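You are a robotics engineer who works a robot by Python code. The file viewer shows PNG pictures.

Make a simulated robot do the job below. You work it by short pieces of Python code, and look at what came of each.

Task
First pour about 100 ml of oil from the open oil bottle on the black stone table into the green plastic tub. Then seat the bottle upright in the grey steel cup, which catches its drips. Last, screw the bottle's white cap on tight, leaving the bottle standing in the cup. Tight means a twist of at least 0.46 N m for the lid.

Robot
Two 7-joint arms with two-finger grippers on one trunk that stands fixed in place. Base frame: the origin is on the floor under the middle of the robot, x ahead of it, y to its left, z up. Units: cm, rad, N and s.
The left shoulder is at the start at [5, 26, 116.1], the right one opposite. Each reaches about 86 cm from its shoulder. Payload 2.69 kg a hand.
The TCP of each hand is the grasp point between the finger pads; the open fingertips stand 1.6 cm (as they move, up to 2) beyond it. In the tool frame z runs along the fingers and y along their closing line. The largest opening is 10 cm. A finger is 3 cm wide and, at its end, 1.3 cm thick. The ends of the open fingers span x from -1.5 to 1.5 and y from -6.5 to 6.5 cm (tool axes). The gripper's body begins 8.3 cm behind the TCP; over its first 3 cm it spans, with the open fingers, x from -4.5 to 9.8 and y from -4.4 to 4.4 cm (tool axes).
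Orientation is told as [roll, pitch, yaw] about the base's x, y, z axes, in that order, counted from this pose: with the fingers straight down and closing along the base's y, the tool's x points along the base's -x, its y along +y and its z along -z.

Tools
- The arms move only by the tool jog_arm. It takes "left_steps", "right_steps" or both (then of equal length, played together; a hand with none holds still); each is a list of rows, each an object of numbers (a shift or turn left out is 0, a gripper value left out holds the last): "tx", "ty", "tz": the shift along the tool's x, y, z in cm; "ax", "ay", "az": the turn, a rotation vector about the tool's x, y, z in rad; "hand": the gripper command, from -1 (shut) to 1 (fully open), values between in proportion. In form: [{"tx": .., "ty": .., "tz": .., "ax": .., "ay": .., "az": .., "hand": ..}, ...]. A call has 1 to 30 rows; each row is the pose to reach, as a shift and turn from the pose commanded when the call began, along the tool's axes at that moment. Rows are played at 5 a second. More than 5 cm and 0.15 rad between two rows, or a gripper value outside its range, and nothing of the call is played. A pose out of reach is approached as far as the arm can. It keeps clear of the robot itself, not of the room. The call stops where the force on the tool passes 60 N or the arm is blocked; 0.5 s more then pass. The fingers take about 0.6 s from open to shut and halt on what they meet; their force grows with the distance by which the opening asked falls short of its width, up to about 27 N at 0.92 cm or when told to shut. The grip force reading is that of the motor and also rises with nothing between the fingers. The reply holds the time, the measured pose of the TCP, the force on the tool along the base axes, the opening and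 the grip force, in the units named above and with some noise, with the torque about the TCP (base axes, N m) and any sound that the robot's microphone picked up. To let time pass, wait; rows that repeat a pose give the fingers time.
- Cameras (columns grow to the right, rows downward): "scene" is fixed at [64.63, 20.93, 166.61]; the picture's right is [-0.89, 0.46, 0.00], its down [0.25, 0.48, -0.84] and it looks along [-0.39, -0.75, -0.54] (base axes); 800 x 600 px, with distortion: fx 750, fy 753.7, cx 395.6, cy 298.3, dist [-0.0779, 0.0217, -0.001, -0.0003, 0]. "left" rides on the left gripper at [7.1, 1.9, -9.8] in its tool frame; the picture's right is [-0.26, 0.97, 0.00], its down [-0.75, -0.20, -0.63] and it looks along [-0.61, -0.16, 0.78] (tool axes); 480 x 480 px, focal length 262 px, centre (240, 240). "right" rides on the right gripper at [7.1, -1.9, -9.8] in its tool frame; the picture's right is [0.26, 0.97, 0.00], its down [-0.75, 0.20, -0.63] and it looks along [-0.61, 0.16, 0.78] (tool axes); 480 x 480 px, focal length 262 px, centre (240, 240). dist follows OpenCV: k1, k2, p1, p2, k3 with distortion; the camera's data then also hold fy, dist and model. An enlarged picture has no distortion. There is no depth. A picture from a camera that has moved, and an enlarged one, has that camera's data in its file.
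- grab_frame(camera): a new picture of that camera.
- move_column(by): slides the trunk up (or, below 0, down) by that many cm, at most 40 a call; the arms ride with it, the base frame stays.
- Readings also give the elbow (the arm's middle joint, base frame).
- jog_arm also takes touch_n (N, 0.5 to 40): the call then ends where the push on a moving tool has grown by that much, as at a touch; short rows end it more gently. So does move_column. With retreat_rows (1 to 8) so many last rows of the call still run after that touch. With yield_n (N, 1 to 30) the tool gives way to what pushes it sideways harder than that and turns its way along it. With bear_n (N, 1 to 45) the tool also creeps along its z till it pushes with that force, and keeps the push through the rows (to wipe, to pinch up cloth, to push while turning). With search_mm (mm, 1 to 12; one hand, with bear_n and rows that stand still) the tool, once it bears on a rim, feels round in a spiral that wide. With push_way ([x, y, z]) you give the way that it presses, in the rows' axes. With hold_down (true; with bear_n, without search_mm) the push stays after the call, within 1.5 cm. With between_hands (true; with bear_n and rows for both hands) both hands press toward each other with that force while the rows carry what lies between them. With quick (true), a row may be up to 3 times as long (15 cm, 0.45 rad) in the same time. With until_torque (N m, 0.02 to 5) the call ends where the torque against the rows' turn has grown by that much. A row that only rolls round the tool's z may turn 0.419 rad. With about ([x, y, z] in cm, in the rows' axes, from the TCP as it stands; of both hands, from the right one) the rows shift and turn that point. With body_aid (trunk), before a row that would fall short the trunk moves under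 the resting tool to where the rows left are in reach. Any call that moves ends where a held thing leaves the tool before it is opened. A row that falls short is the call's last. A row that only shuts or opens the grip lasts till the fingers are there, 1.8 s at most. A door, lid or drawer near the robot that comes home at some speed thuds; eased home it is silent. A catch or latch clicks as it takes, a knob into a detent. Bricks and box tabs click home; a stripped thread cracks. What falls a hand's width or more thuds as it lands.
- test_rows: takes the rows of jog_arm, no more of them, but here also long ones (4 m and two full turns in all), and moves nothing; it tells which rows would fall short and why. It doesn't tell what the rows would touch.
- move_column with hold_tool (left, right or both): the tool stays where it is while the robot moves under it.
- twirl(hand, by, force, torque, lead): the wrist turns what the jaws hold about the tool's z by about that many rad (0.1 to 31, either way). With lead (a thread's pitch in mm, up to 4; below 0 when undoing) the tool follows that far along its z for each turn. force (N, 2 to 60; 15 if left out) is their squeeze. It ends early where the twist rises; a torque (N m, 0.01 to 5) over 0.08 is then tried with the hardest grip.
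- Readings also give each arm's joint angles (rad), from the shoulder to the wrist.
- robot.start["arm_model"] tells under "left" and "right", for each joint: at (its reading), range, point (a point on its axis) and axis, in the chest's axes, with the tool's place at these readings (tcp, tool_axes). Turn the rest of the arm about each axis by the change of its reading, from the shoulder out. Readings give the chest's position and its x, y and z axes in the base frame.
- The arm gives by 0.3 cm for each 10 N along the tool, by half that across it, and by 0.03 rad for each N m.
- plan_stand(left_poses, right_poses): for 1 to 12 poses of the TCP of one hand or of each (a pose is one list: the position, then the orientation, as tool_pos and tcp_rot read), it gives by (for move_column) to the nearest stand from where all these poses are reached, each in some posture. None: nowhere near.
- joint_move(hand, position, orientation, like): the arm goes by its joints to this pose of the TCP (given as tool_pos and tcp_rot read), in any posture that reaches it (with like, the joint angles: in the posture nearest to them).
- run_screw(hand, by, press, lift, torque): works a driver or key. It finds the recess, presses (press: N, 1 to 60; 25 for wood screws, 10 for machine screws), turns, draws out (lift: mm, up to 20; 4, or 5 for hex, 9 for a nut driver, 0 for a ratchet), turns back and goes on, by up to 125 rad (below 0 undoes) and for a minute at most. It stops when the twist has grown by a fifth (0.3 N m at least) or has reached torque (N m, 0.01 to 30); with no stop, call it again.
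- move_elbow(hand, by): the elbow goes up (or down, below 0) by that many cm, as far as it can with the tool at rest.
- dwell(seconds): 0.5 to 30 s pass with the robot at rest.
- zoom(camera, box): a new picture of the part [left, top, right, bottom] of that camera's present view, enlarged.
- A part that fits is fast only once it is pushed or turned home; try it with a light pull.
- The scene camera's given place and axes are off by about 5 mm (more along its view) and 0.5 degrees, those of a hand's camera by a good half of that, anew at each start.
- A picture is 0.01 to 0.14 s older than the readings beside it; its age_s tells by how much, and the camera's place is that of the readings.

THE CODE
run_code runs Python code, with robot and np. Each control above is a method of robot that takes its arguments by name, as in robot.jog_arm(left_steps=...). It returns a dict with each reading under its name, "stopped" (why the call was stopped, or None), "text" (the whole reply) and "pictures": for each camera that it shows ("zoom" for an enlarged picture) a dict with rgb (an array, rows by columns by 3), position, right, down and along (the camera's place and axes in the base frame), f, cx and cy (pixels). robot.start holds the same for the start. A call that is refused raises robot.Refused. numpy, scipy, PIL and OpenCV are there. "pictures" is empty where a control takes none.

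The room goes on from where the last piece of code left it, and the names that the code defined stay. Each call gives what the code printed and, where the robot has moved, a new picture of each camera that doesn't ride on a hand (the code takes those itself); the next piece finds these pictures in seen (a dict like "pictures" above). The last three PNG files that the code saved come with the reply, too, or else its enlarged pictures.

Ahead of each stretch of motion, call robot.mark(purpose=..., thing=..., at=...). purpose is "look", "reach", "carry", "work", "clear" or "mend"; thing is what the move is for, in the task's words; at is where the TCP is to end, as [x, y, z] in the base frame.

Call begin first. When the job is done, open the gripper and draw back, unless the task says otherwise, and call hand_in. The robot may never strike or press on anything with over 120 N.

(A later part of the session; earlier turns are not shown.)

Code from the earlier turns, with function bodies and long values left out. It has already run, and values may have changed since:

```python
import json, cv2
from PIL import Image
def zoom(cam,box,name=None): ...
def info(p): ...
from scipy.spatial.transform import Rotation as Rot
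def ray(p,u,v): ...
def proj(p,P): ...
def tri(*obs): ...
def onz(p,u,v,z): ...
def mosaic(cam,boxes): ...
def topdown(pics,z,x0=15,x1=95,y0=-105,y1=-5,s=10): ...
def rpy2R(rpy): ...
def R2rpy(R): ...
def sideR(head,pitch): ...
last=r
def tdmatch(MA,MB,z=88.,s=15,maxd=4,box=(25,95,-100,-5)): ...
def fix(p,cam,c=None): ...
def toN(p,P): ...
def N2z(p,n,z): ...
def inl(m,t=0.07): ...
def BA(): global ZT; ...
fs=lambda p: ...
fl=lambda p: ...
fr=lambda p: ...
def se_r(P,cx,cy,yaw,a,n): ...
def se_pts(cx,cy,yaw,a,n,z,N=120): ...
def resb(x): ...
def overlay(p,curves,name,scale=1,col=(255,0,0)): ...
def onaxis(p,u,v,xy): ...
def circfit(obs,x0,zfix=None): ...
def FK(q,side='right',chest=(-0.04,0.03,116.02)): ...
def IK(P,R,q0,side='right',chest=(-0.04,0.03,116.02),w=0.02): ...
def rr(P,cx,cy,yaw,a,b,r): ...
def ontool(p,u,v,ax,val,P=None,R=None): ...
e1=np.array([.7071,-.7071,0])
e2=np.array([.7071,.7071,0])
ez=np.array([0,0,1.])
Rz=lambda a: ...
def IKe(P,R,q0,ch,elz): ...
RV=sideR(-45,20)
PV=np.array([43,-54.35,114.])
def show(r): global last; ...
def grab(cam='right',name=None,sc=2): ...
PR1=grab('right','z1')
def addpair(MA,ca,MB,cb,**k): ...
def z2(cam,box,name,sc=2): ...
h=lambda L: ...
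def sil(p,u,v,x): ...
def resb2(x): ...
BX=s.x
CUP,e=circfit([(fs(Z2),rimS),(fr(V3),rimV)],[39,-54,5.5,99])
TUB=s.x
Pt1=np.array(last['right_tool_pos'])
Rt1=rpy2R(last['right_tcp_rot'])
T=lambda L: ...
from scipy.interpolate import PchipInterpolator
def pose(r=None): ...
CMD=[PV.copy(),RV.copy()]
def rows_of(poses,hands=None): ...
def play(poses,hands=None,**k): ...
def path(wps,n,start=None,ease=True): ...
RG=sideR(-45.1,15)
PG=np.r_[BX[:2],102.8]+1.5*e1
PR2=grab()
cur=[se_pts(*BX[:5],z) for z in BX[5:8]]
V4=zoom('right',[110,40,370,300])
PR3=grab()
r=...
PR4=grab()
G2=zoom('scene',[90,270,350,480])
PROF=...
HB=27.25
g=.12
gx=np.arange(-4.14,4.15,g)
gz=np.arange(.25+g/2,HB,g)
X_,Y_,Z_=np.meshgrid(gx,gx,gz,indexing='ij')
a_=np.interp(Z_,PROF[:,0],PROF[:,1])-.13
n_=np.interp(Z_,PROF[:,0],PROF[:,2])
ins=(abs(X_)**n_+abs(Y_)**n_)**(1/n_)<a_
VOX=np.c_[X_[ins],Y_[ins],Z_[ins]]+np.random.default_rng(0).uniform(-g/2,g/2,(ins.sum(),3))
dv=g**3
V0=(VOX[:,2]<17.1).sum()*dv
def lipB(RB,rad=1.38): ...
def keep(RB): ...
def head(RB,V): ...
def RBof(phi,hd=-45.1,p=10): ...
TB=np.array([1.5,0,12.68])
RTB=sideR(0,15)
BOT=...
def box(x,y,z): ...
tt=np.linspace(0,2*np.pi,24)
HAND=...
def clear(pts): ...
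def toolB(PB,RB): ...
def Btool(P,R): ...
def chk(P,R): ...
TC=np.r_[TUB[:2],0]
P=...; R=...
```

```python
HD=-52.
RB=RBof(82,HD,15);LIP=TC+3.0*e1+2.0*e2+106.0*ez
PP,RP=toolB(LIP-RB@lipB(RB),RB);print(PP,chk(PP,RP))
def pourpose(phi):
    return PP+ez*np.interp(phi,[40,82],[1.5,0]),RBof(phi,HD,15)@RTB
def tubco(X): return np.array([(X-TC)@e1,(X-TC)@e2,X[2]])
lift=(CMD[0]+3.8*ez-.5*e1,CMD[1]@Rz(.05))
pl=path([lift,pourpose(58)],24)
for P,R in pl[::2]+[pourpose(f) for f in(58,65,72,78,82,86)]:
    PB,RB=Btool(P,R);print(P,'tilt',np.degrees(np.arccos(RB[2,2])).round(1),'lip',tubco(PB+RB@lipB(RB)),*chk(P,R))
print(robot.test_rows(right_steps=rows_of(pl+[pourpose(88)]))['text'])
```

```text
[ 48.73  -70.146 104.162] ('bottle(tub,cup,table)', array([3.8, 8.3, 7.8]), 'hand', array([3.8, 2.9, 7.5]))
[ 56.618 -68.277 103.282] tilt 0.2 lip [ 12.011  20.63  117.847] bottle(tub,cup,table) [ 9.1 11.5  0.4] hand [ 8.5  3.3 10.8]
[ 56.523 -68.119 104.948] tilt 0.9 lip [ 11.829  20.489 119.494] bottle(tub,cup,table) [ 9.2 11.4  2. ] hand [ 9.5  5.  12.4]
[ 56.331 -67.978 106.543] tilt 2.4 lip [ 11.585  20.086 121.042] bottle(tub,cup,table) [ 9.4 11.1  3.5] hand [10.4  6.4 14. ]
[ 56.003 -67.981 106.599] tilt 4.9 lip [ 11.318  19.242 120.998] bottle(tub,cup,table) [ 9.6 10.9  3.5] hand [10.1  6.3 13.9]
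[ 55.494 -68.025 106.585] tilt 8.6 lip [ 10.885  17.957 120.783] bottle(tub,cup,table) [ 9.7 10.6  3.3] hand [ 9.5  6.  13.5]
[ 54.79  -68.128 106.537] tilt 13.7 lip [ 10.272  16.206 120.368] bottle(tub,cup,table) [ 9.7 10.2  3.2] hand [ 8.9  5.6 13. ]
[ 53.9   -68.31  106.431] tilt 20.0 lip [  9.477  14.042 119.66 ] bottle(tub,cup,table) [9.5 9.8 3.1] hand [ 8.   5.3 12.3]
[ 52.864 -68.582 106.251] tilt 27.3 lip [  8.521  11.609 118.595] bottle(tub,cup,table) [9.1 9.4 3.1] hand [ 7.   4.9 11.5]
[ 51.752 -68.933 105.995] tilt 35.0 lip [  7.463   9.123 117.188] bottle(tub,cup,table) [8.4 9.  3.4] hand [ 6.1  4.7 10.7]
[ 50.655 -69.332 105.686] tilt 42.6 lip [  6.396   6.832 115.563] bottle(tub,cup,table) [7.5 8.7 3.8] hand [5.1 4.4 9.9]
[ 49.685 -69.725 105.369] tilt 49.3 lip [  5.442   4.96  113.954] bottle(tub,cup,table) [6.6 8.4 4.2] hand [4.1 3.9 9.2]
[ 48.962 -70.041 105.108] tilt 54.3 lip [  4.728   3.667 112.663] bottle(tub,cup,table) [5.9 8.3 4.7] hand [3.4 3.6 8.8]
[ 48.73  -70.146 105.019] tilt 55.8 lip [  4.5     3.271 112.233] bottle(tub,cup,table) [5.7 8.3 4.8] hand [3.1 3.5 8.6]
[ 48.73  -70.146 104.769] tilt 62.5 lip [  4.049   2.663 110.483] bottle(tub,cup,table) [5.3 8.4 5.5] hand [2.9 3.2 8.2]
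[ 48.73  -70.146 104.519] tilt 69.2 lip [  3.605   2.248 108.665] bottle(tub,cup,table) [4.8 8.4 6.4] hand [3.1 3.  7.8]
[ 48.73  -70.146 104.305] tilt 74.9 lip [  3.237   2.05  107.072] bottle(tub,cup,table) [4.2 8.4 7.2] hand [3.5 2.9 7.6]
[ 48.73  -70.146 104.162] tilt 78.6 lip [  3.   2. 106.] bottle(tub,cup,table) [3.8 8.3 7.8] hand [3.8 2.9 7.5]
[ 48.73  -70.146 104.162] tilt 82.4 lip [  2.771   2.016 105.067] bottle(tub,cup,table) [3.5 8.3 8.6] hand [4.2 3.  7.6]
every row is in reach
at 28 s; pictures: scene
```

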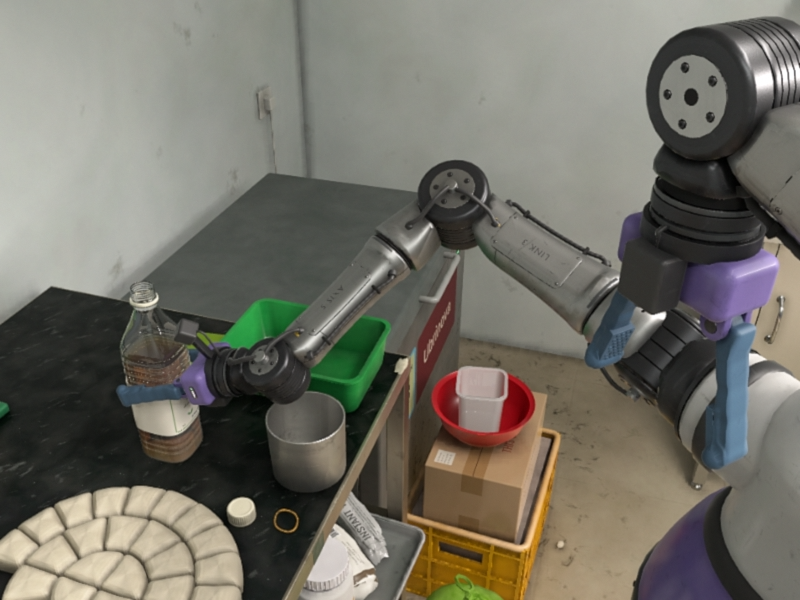

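```python
robot.mark(purpose='carry',thing='oil bottle',at=PP.tolist())
r=play(path([(CMD[0]+3.8*ez-.3*e1,CMD[1])],6))
PR5=grab()
r=robot.dwell(seconds=6);show(r);W_up0=r['right_mean force']
PR6=grab()
def bcur(PB,RB,levels=(5.5,13.4)):
    return [se_pts(0,0,0,4.07,3,z)@RB.T+PB for z in levels]+[se_pts(0,0,0,1.52,2,HB)@RB.T+PB,se_pts(0,0,0,4.0,3,.5)@RB.T+PB]
PB,RB=Btool(*pose())
overlay(fr(PR6),bcur(PB,RB,(5.5,13.4,17.26))[:3],'z1',2)
G3=zoom('scene',[70,240,330,470]);overlay(fs(G3),bcur(PB,RB,(5.5,13.4,17.26)),'z2')
print(np.abs(PR5['rgb'].astype(int)-PR6['rgb']).mean())
```

```text
t 30.0 stop None pos [56.46, -68.08, 106.39] rot [-0.013, 1.311, 2.347] F [0.0, 0.4, -8.2] None T [-0.07, -0.1, -0.02] w 8.55 24.6 q [-0.571, 1.967, 0.131, 1.656, 0.276, -0.887, -1.157] elb [13.62, -56.49, 125.78] chest 115.97
["right joints allow a turn about the tool's z of: [4.538, -2.618]"]
t 36.0 stop None pos [56.41, -68.15, 106.46] rot [-0.001, 1.306, 2.358] F [-0.2, 0.4, -7.9] [0.11, 0.06, -8.14] T [-0.08, -0.09, 0.0] w 8.55 24.9 q [-0.562, 1.969, 0.126, 1.655, 0.288, -0.881, -1.168] elb [13.53, -56.18, 125.92] chest 115.97
7.257544849537037
at 36 s; pictures: scene, z1.png, z2.png
```

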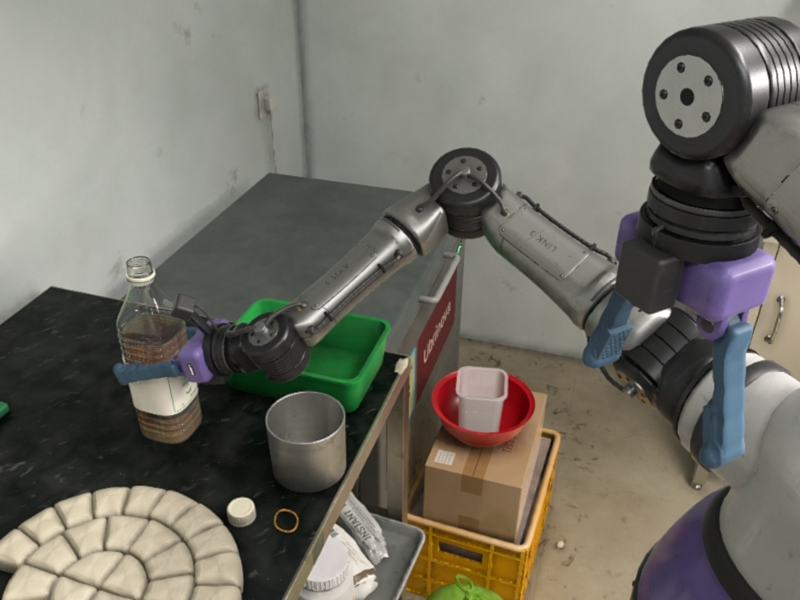

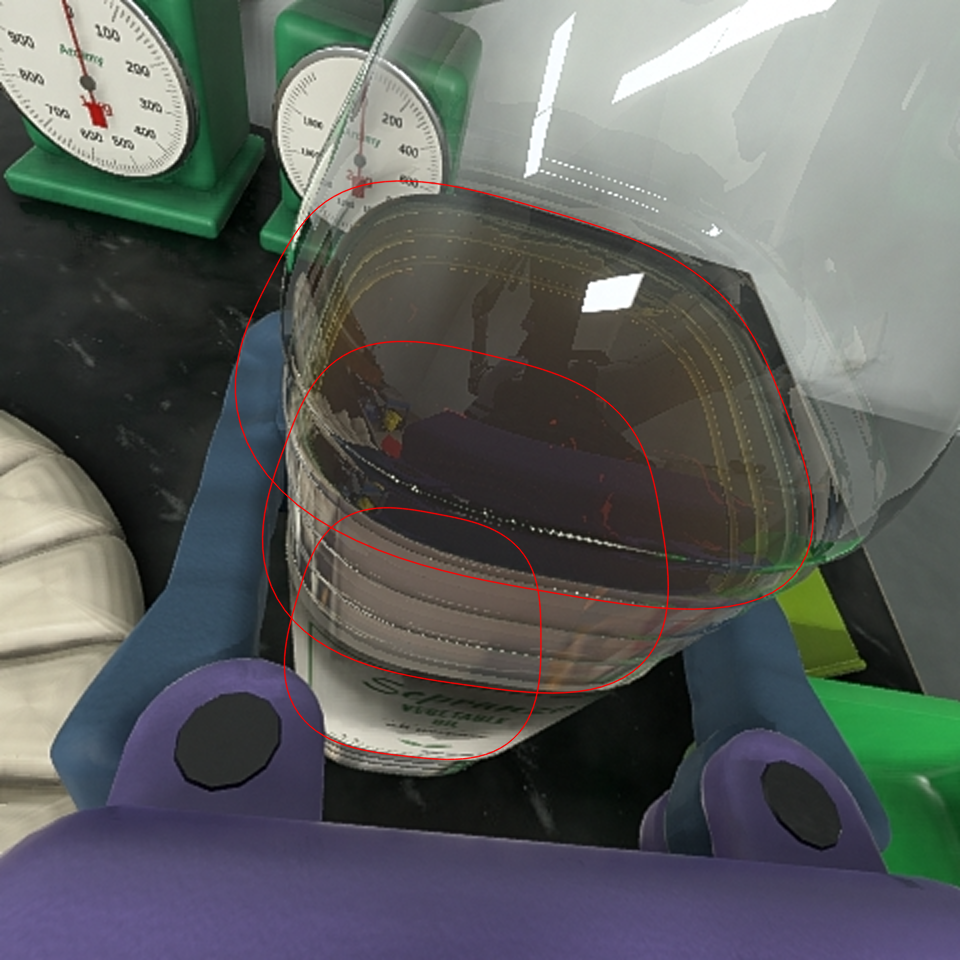

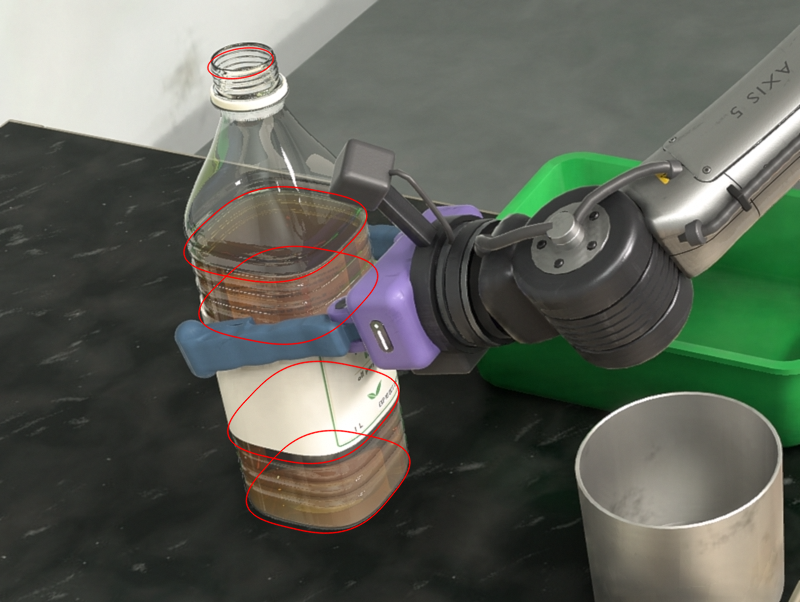

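```python
robot.mark(purpose='work',thing='oil bottle',at=PP.tolist())
r=play(path([pourpose(58)],18))
r=robot.dwell(seconds=4);show(r);W_t0=r['right_mean force']
def level_curve(PB,RB,V):
    lv=np.quantile(VOX@RB[2],V/dv/len(VOX));L=[];Rr=[]
    for z in np.arange(.3,HB,.25):
        c=se_pts(0,0,0,np.interp(z,PROF[:,0],PROF[:,1])-.13,np.interp(z,PROF[:,0],PROF[:,2]),z,361);hh=c@RB[2]-lv
        for i in np.where(hh[:-1]*hh[1:]<0)[0]:
            q=c[i]+(c[i+1]-c[i])*hh[i]/(hh[i]-hh[i+1]);(L if hh[i]<0 else Rr).append(q)
    return np.array(L+Rr[::-1]+L[:1])@RB.T+PB
def look(V=None):
    V=V or V0
    PB,RB=Btool(*pose());print('tilt',np.degrees(np.arccos(RB[2,2])).round(2),'lip',tubco(PB+RB@lipB(RB)),'head',head(RB,V).round(2))
    a=grab();overlay(fr(a),[level_curve(PB,RB,V)],'z1',2)
    b=zoom('scene',[140,240,400,435]);overlay(fs(b),[level_curve(PB,RB,V),bcur(PB,RB)[2]],'z2')
    c=zoom('scene',[205,255,338,355],'z3')
    return a,b,c
T58=look()
```

```text
t 40.4 stop None pos [48.74, -70.26, 104.97] rot [-1.264, 0.538, 0.826] F [0.9, 0.3, -7.3] None T [-0.22, 0.14, -0.01] w 8.56 25.4 q [-0.358, 1.37, 0.344, 1.827, 0.122, -1.119, -0.723] elb [4.97, -58.49, 109.8] chest 116.02
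["right joints allow a turn about the tool's z of: [6.283, -2.443]"]
t 44.4 stop None pos [48.74, -70.26, 104.97] rot [-1.264, 0.538, 0.826] F [0.7, -0.2, -8.0] [0.0, -0.02, -8.16] T [-0.22, 0.19, 0.01] w 8.56 25.4 q [-0.358, 1.37, 0.344, 1.827, 0.122, -1.119, -0.723] elb [4.97, -58.49, 109.8] chest 116.02
tilt 55.8 lip [  4.617   3.193 112.195] head -4.38
at 44 s; pictures: scene, z1.png, z2.png, z3.png
```

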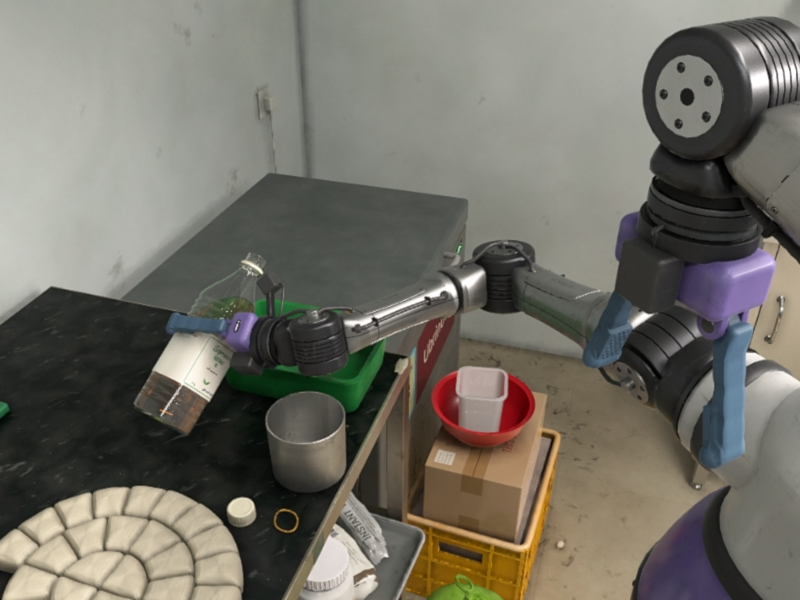

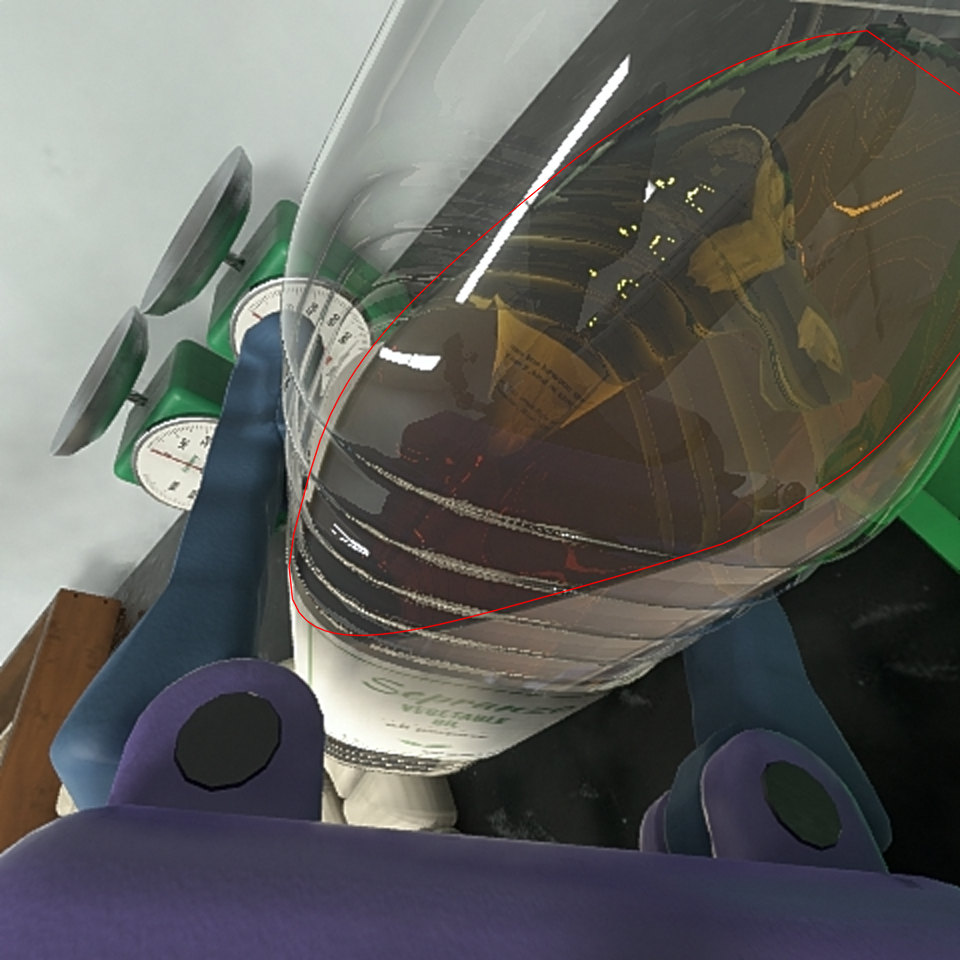

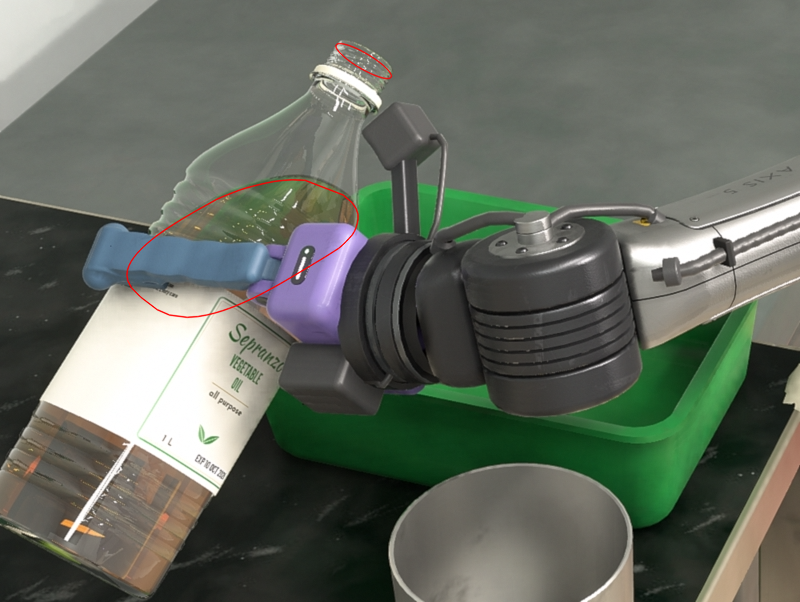

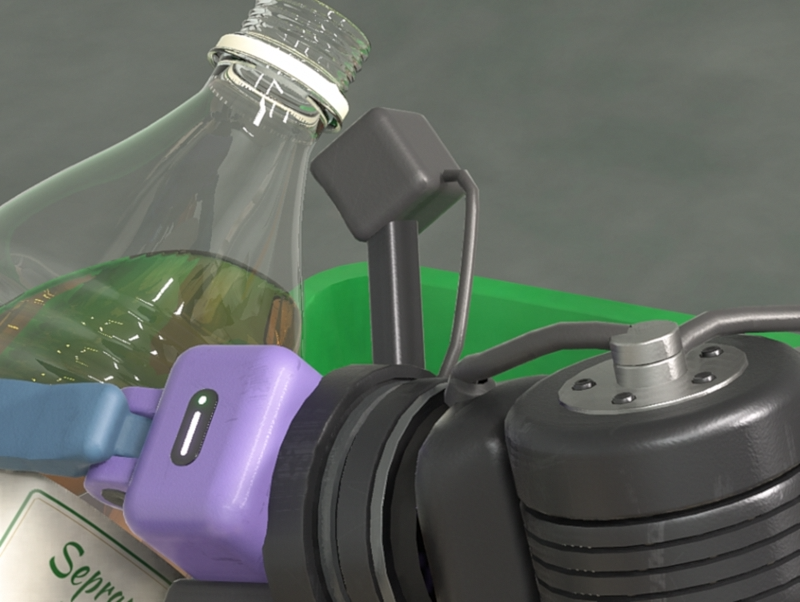

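```python
PHI=58
def tilt_to(phi,n):
    global PHI
    t=np.arange(1,n+1)/n;s=.4*t+.6*(3*t*t-2*t**3)
    r=play([pourpose(PHI+(phi-PHI)*a) for a in s]);PHI=phi;return r
tilt_to(76,9)
r=robot.dwell(seconds=2);show(r)
T76=look()
```

```text
t 46.6 stop None pos [48.8, -70.14, 104.31] rot [-1.303, 0.236, 0.723] F [-0.6, 0.2, -7.9] None T [-0.2, 0.2, 0.0] w 8.56 25.4 q [-0.258, 1.309, 0.281, 1.826, 0.086, -1.127, -0.459] elb [4.51, -58.01, 107.89] chest 115.97
["right joints allow a turn about the tool's z of: [6.283, -2.793]"]
t 48.9 stop None pos [48.8, -70.14, 104.3] rot [-1.303, 0.238, 0.723] F [1.2, 0.6, -8.3] [-0.07, -0.01, -8.26] T [-0.22, 0.22, -0.02] w 8.56 25.6 q [-0.258, 1.309, 0.281, 1.824, 0.086, -1.127, -0.461] elb [4.51, -58.01, 107.89] chest 115.97
tilt 72.89 lip [  3.34    2.187 107.55 ] head -1.06
at 49 s; pictures: scene, z1.png, z2.png, z3.png
```

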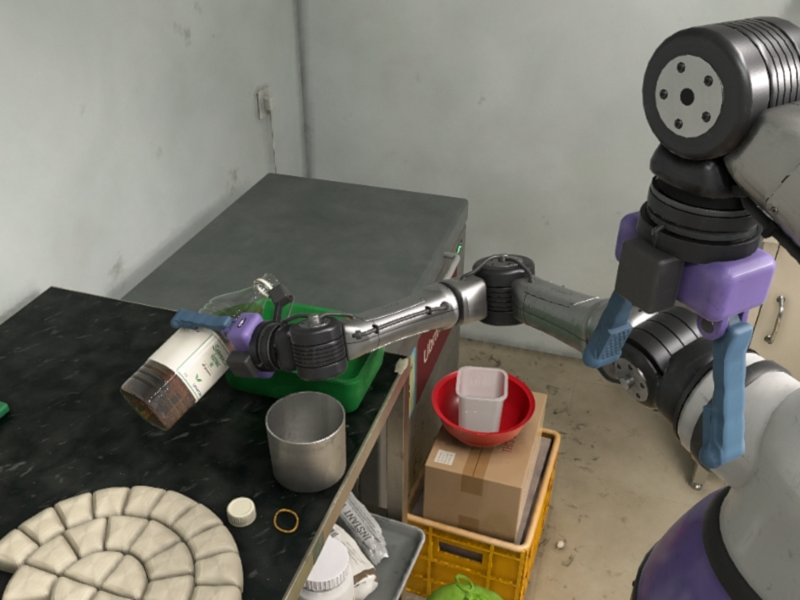

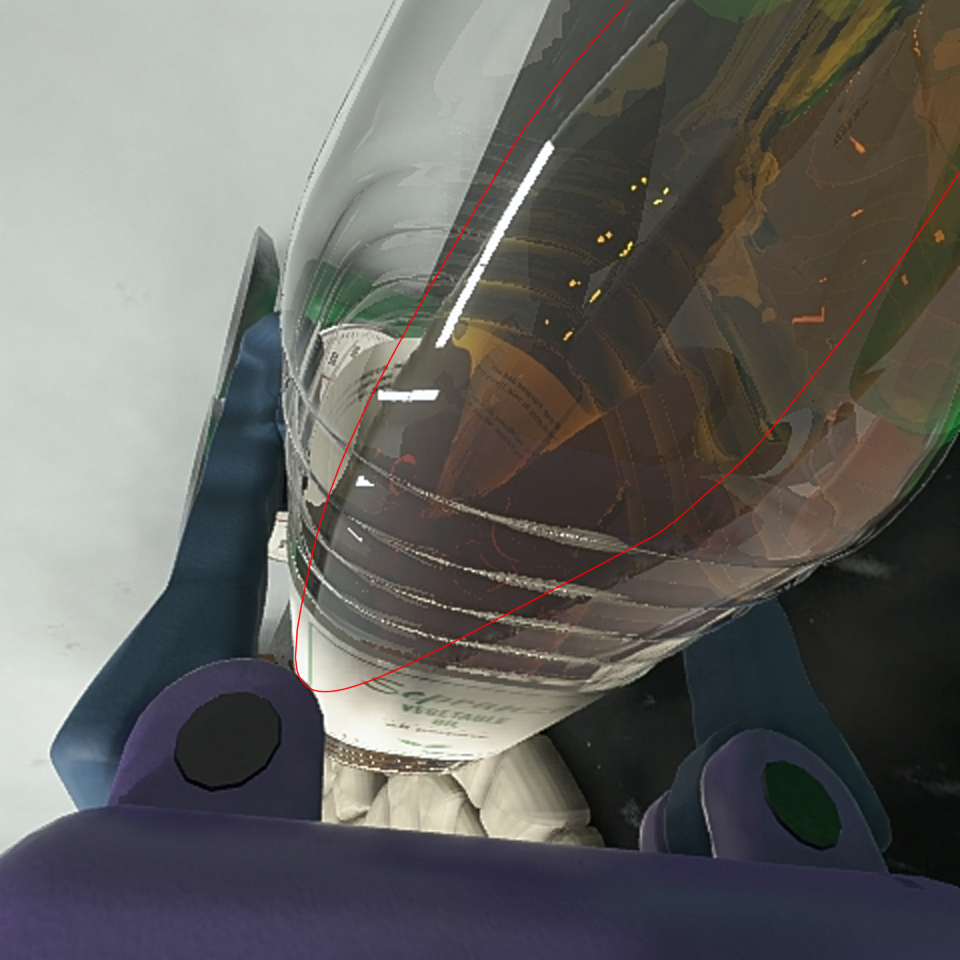

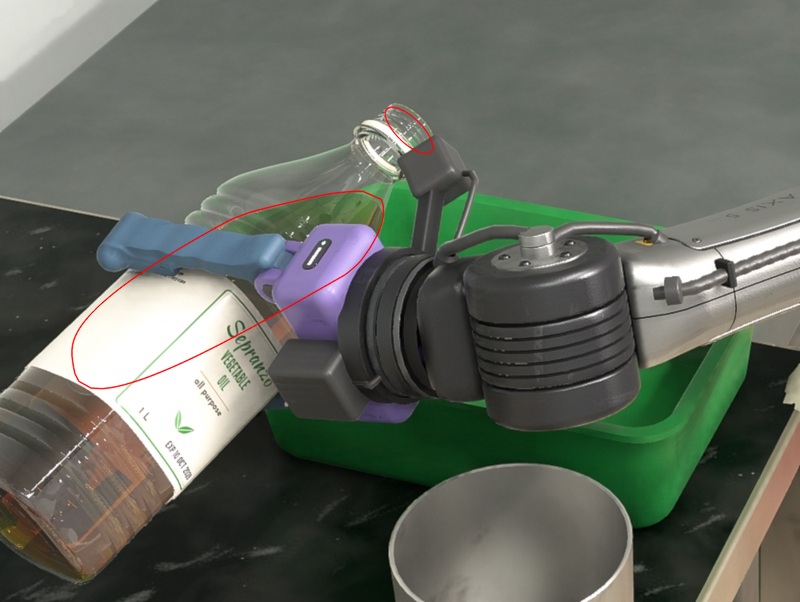

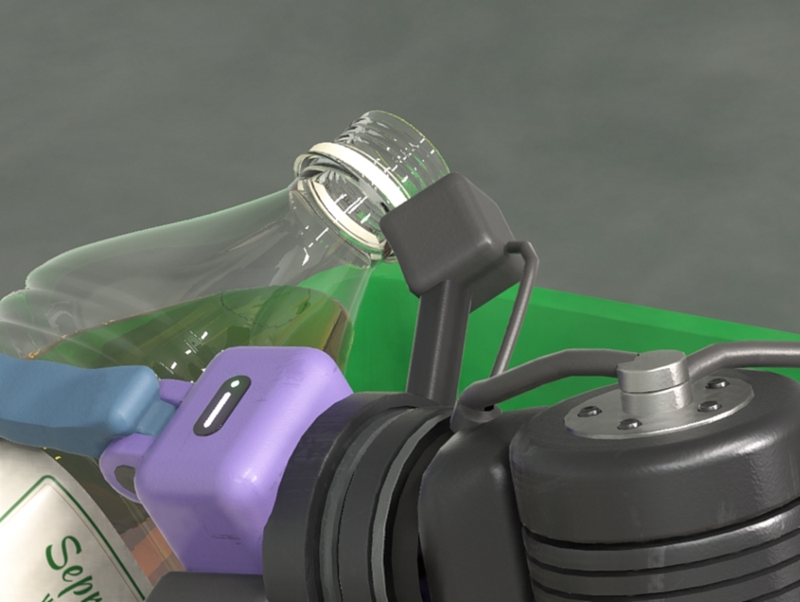

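```python
W0=8.167;NPM=0.92*9.81e-3
def plane_curve(PB,RB,h):
    lv=h*RB[2,2];L=[];Rr=[]
    for z in np.arange(.3,HB,.25):
        c=se_pts(0,0,0,np.interp(z,PROF[:,0],PROF[:,1])-.2,np.interp(z,PROF[:,0],PROF[:,2]),z,361);hh=c@RB[2]-lv
        for i in np.where(hh[:-1]*hh[1:]<0)[0]:
            q=c[i]+(c[i+1]-c[i])*hh[i]/(hh[i]-hh[i+1]);(L if hh[i]<0 else Rr).append(q)
    return np.array(L+Rr[::-1]+L[:1])@RB.T+PB
TB=np.array([1.5,0.2,12.6])
PB,RB=Btool(*pose());overlay(fr(T76[0]),[plane_curve(PB,RB,17.1)],'z0',2)
LOG=[]
def weigh(s):
    global last
    r=robot.dwell(seconds=s);last=r;w=-r['right_mean force'][2];PB,RB=Btool(*pose());tl=np.degrees(np.arccos(RB[2,2]))
    ml=(W0-w)/NPM;LOG.append((r['clock'],s,tl,ml,grab(),pose()));print('  weigh t',r['clock'],'tilt',tl.round(2),'out ml',round(ml),[l for l in r['text'].split('\n') if not l.startswith(('left_','right','clock','trunk','chest'))]);return ml
tilt_to(81,4);ml=weigh(2)
if ml<30:
    tilt_to(82.2,2);ml=weigh(3)
if ml>70: tilt_to(PHI-5,2)
PB,RB=Btool(*pose());a=grab();overlay(fr(a),[plane_curve(PB,RB,17.1)],'z1',2);c=zoom('scene',[205,265,365,385],'z2')
```

```text
t 49.8 stop None pos [48.79, -70.1, 104.14] rot [-1.304, 0.153, 0.705] F [0.6, 0.4, -8.0] None T [-0.22, 0.17, -0.02] w 8.56 25.4 q [-0.234, 1.274, 0.283, 1.826, 0.079, -1.124, -0.412] elb [5.09, -57.63, 106.79] chest 115.96
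["right joints allow a turn about the tool's z of: [6.283, -2.793]"]
  weigh t 52.1 tilt 77.7 out ml 2 []
t 52.9 stop None pos [48.79, -70.09, 104.12] rot [-1.305, 0.129, 0.696] F [0.4, 0.0, -8.2] None T [-0.2, 0.17, 0.02] w 8.56 25.7 q [-0.222, 1.265, 0.276, 1.826, 0.073, -1.127, -0.394] elb [4.72, -57.61, 106.71] chest 115.97
["right joints allow a turn about the tool's z of: [6.283, -2.793]"]
  weigh t 56.2 tilt 78.93 out ml 1 []
at 56 s; pictures: scene, z0.png, z1.png, z2.png
```

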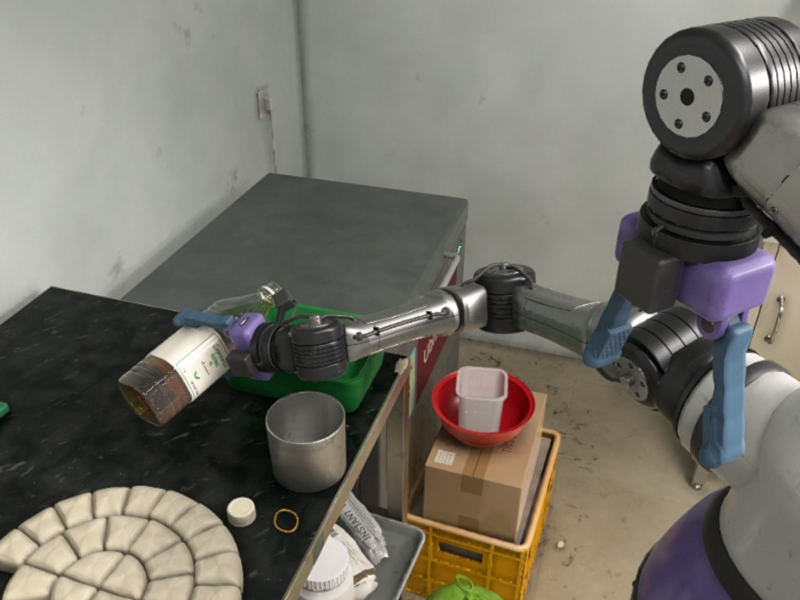

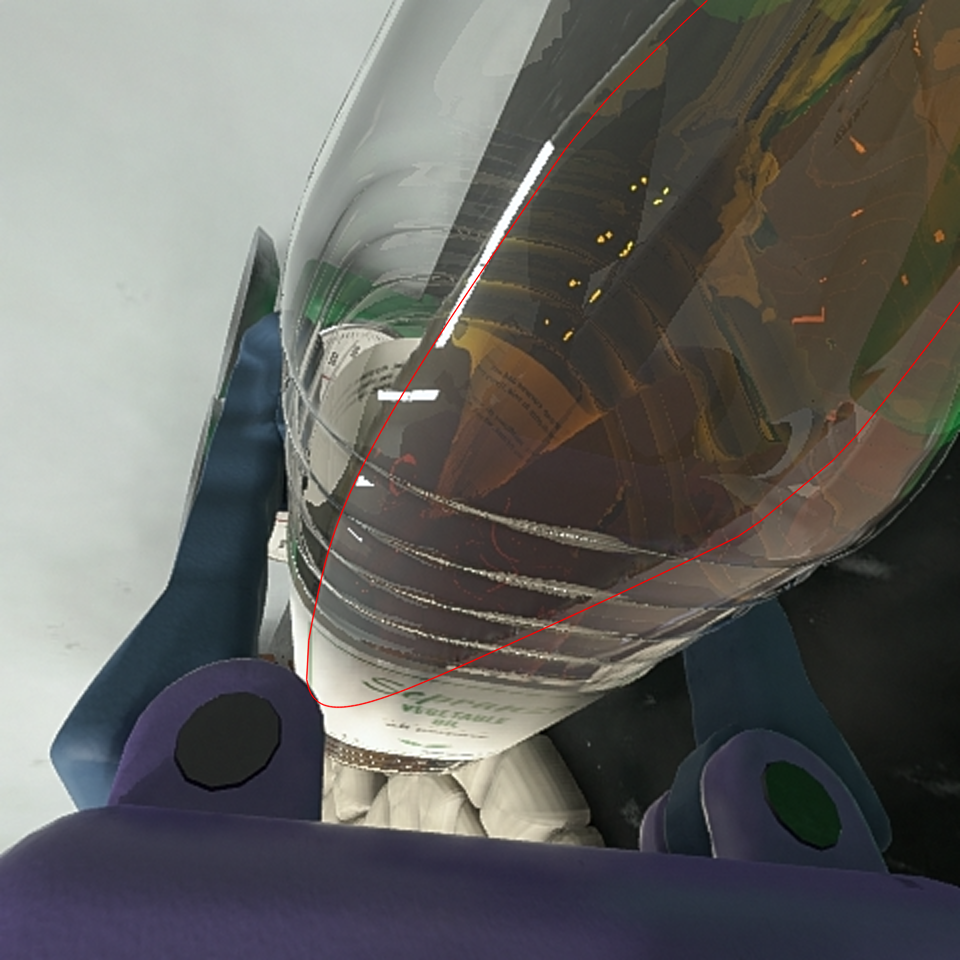

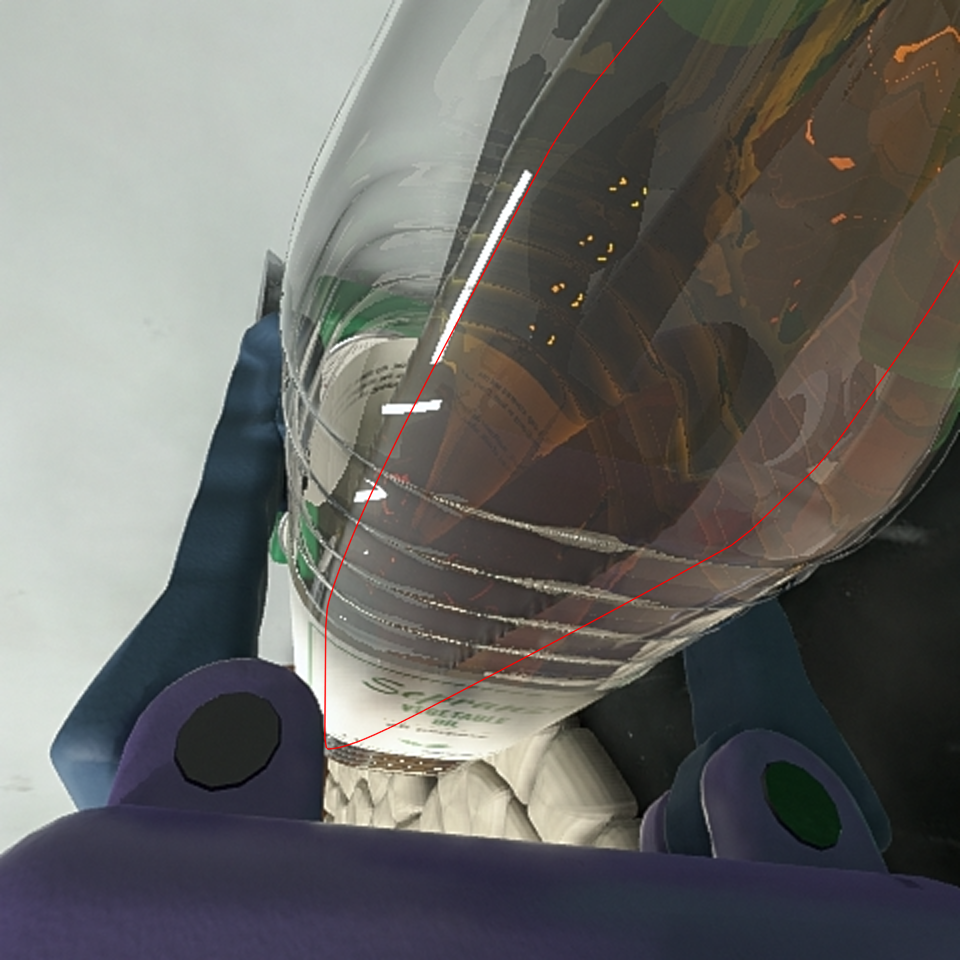

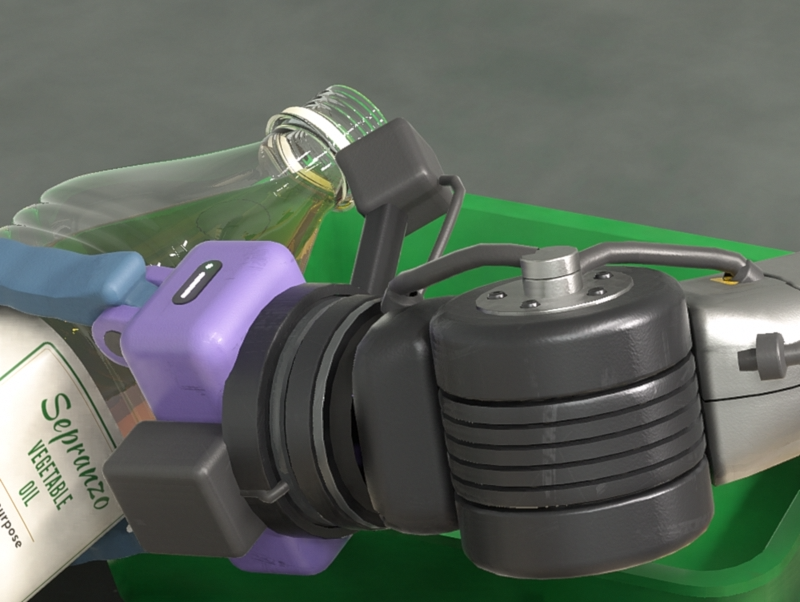

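```python
rng=np.random.default_rng(1);NP=20000
p_th=rng.normal(79.5,1.5,NP);p_c=np.exp(rng.normal(np.log(7),1.0,NP));p_e=rng.uniform(1,2.6,NP);p_A=rng.uniform(120,190,NP);p_b=rng.normal(0,4,NP)
pV=np.zeros(NP);ll=np.zeros(NP);tnow=last['clock'];th=78.93
def flow(V,th): return p_c*(np.maximum(.25*(th-p_th)-V/p_A,0)/.5)**p_e
def adv(V,th0,th1,T):
    n=max(1,int(T/.2));m=0
    for i in range(n):
        V2=V+np.minimum(flow(V,th0+(th1-th0)*(i+.5)/n),80)*T/n;m=m+(V+V2)/2/n;V=V2
    return V,m
pV,m=adv(pV,th,th,3);ll-=.5*((m+p_b-1)/10)**2
def post():
    w=np.exp(ll-ll.max());w/=w.sum();V=w@pV;return V,np.sqrt(w@(pV-V)**2),w@flow(pV,th)
V,sd,Q=post()
for it in range(24):
    if V+Q*.7>=98: break
    if (Q<4.5 and V<70 or Q<2) and PHI<90:
        tilt_to(PHI+(1.0 if Q<2.5 and V<60 else .6),1)
    s=float(np.clip((99-V)/max(Q,.5)-.9,.5,1.5))
    ml=weigh(s);th1=LOG[-1][2];t1=last['clock']
    pV,_=adv(pV,th,th1,max(t1-s-tnow,.01));pV,m=adv(pV,th1,th1,s);th=th1;tnow=t1
    ll-=.5*((m+p_b-ml)/(18/np.sqrt(s)))**2
    V,sd,Q=post();print('     est',round(V),'+-',round(sd),'flow',round(Q,1))
    if ml>135: break
tilt_to(76,4)
ml=weigh(8)
PB,RB=Btool(*pose());a=grab();overlay(fr(a),[plane_curve(PB,RB,17.1)],'z1',2);c=zoom('scene',[205,275,395,420],'z2')
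```

```text
t 56.6 stop None pos [48.62, -70.07, 104.14] rot [-1.305, 0.118, 0.698] F [-0.3, -0.2, -8.6] None T [-0.17, 0.13, 0.0] w 8.56 24.5 q [-0.227, 1.258, 0.286, 1.826, 0.072, -1.121, -0.393] elb [4.75, -57.4, 106.16] chest 115.96
["right joints allow a turn about the tool's z of: [6.283, -2.793]"]
  weigh t 58.4 tilt 79.5 out ml -5 []
     est 2 +- 4 flow 0.6
t 59.7 stop None pos [48.88, -70.1, 104.19] rot [-1.303, 0.098, 0.689] F [0.2, 0.0, -7.8] None T [-0.19, 0.19, -0.02] w 8.56 25.7 q [-0.213, 1.255, 0.279, 1.826, 0.073, -1.129, -0.379] elb [4.63, -57.13, 106.38] chest 115.97
["right joints allow a turn about the tool's z of: [6.283, -2.793]"]
  weigh t 61.5 tilt 80.71 out ml 20 []
     est 11 +- 12 flow 2.8
t 62.6 stop None pos [48.78, -70.07, 104.1] rot [-1.307, 0.093, 0.69] F [-0.8, 0.2, -6.7] None T [-0.15, 0.17, -0.03] w 8.56 25.2 q [-0.218, 1.248, 0.284, 1.826, 0.065, -1.124, -0.375] elb [4.71, -57.68, 105.94] chest 115.96
["right joints allow a turn about the tool's z of: [6.283, -2.967]"]
  weigh t 64.4 tilt 80.97 out ml 36 []
     est 32 +- 15 flow 3.7
t 66.0 stop None pos [48.75, -69.99, 104.14] rot [-1.31, 0.079, 0.688] F [-0.2, -0.6, -8.2] None T [-0.2, 0.15, -0.02] w 8.56 25.1 q [-0.213, 1.244, 0.286, 1.824, 0.066, -1.119, -0.37] elb [4.68, -57.42, 105.95] chest 115.97
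["right joints allow a turn about the tool's z of: [6.283, -2.967]"]
  weigh t 67.8 tilt 81.79 out ml 63 []
     est 62 +- 12 flow 5.8
  weigh t 70.1 tilt 81.79 out ml 75 []
     est 76 +- 10 flow 3.8
  weigh t 72.5 tilt 81.79 out ml 91 []
     est 86 +- 9 flow 2.8
  weigh t 74.8 tilt 81.79 out ml 104 []
     est 96 +- 9 flow 2.3
  weigh t 76.3 tilt 81.79 out ml 78 []
     est 97 +- 9 flow 1.8
t 78.4 stop None pos [48.68, -70.03, 104.35] rot [-1.301, 0.239, 0.727] F [0.7, 0.1, -7.8] None T [-0.24, 0.2, -0.02] w 8.56 25.0 q [-0.267, 1.299, 0.295, 1.829, 0.084, -1.124, -0.473] elb [4.55, -57.74, 107.35] chest 115.97
["right joints allow a turn about the tool's z of: [6.283, -2.793]"]
  weigh t 86.7 tilt 72.86 out ml 84 []
at 87 s; pictures: scene, z1.png, z2.png
```

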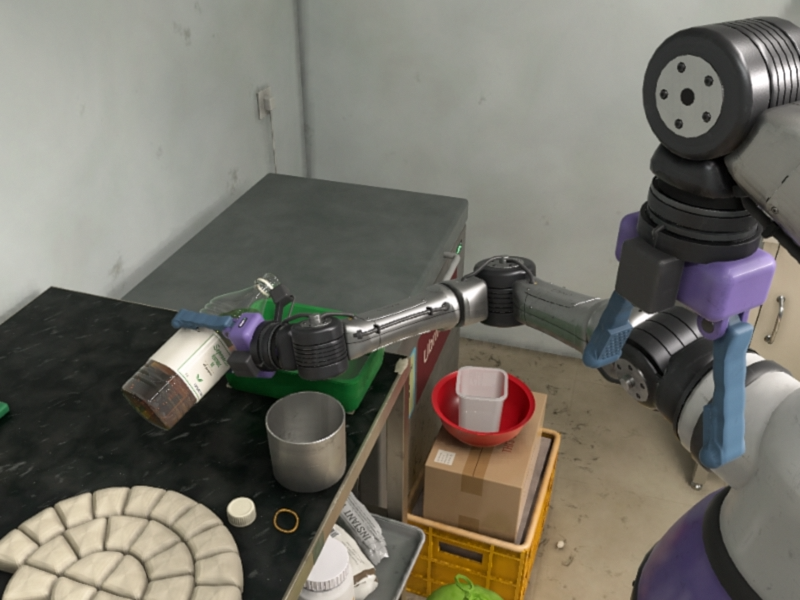

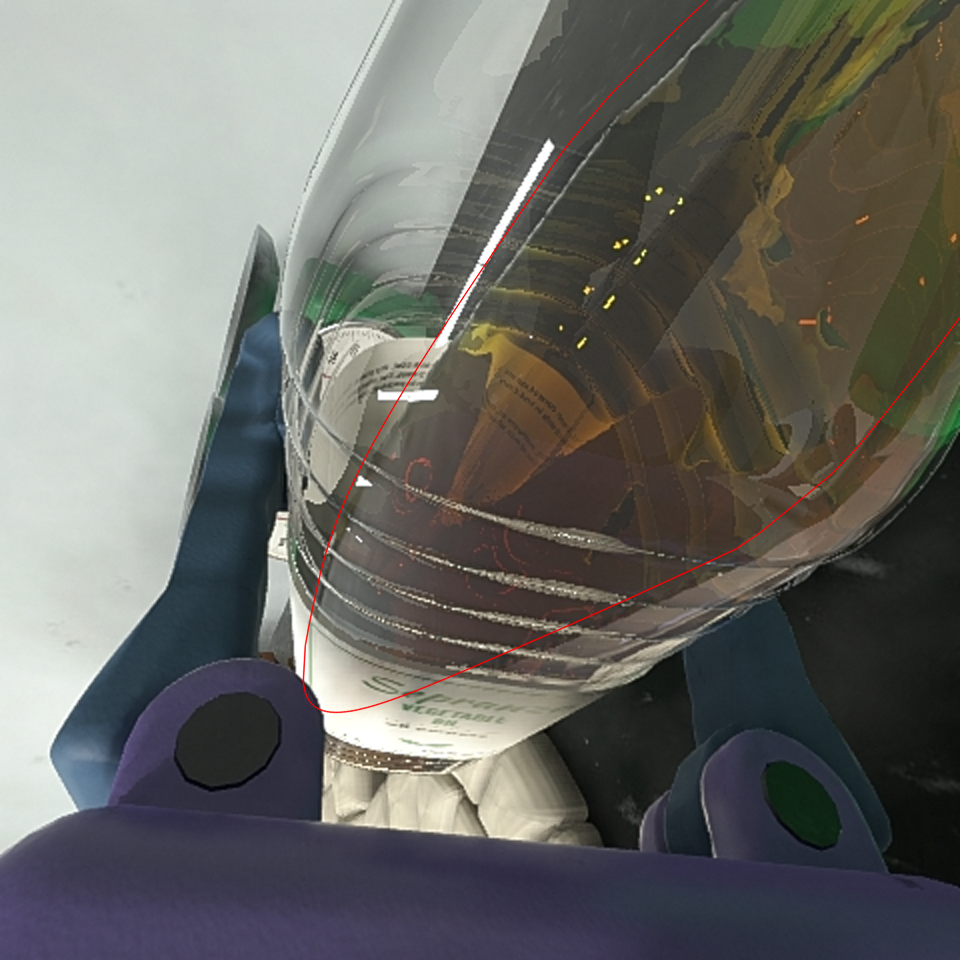

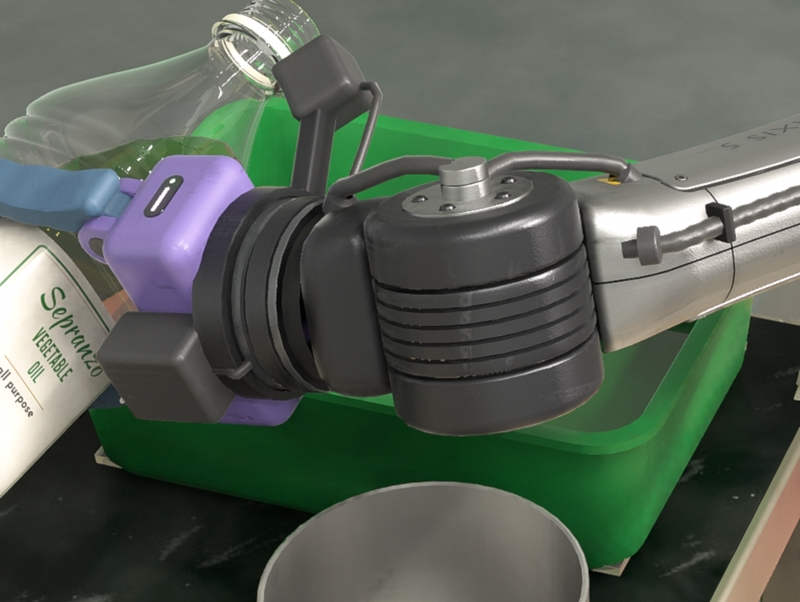

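```python
T76b=(a,zoom('scene',[140,240,400,435]),zoom('scene',[205,255,338,355]))
def camtool(p):
    A=np.c_[p['right'],p['down'],p['along']];return A
def poseof(p):
    # tool pose from a right-camera picture
    A0=camtool(PR1);A=camtool(p);R=A@A0.T@Rt1;u,_,vt=np.linalg.svd(R);R=u@vt
    return p['position']-R@(Rt1.T@(PR1['position']-Pt1)),R
def wallhit(p,u,v,PB,RB,far=True,inset=.2):
    o,d=ray(p,u,v);o=RB.T@(o-PB);d=RB.T@d;t=np.arange(0,140,.005);X=o+t[:,None]*d
    a_=np.interp(X[:,2],PROF[:,0],PROF[:,1])-inset;n_=np.interp(X[:,2],PROF[:,0],PROF[:,2])
    i=np.where(((abs(X[:,0])**n_+abs(X[:,1])**n_)**(1/n_)<a_)&(X[:,2]>0)&(X[:,2]<HB))[0]
    return X[i[-1] if far else i[0]]
res={}
for nm,p,line in(('before',T76[0],[(5,335),(45,298),(65,281)]),('after',a,[(5,363),(66,305),(102,270),(137,245)])):
    PB,RB=Btool(*poseof(p));gimg=cv2.GaussianBlur(p['rgb'].astype(float).mean(2),(0,0),.7);out=[]
    for v in range(16,line[-1][0],6):
        u0=int(np.interp(v,*np.array(line).T));seg=gimg[v,u0-6:u0+7];i=int(np.clip(seg.argmax(),1,11));u=u0-6+i+.5*(seg[i-1]-seg[i+1])/(seg[i-1]-2*seg[i]+seg[i+1])
        X=wallhit(fr(p),u+.5,v+.5,PB,RB);out.append((X[2],X@RB[2]))
    out=np.array(out);print(nm,np.degrees(np.arccos(RB[2,2])),out.T);lv=np.median(out[:,1]);res[nm]=(VOX@RB[2]<lv).sum()*dv;print(lv,res[nm])
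print('poured',res['before']-res['after'])
Image.fromarray(np.hstack([T76[0]['rgb'][:360,140:],a['rgb'][:360,140:]])).resize((1700,900),Image.LANCZOS).point(lambda v:min(255,v*1.8)).save('z1.png')
K1=zoom('scene',[310,380,390,440],'z2')
Image.fromarray(np.hstack([T76[2]['rgb'][100:450,:450],T76b[2]['rgb'][100:450,:450]])).resize((1800,700),Image.LANCZOS).save('z3.png')
```

```text
before 72.91198601448131 [[20.252 20.072 19.879 19.686 19.479 19.27  19.054 18.834 18.608]
 [ 5.229  5.226  5.235  5.221  5.211  5.218  5.243  5.248  5.246]]
5.2285806097203205 861.9056639999999
after 72.87249294800641 [[20.493 20.317 20.143 19.955 19.75  19.535 19.312 19.064 18.847 18.627 18.386 18.162 17.927 17.689 17.405 17.15  16.877 16.588 16.309 15.92  15.574]
 [ 4.623  4.614  4.577  4.554  4.548  4.537  4.551  4.637  4.611  4.572  4.562  4.561  4.561  4.553  4.644  4.634  4.639  4.657  4.623  4.899  5.016]]
4.611306207372751 778.9582079999999
poured 82.94745599999999
at 87 s; pictures: z1.png, z2.png, z3.png
```

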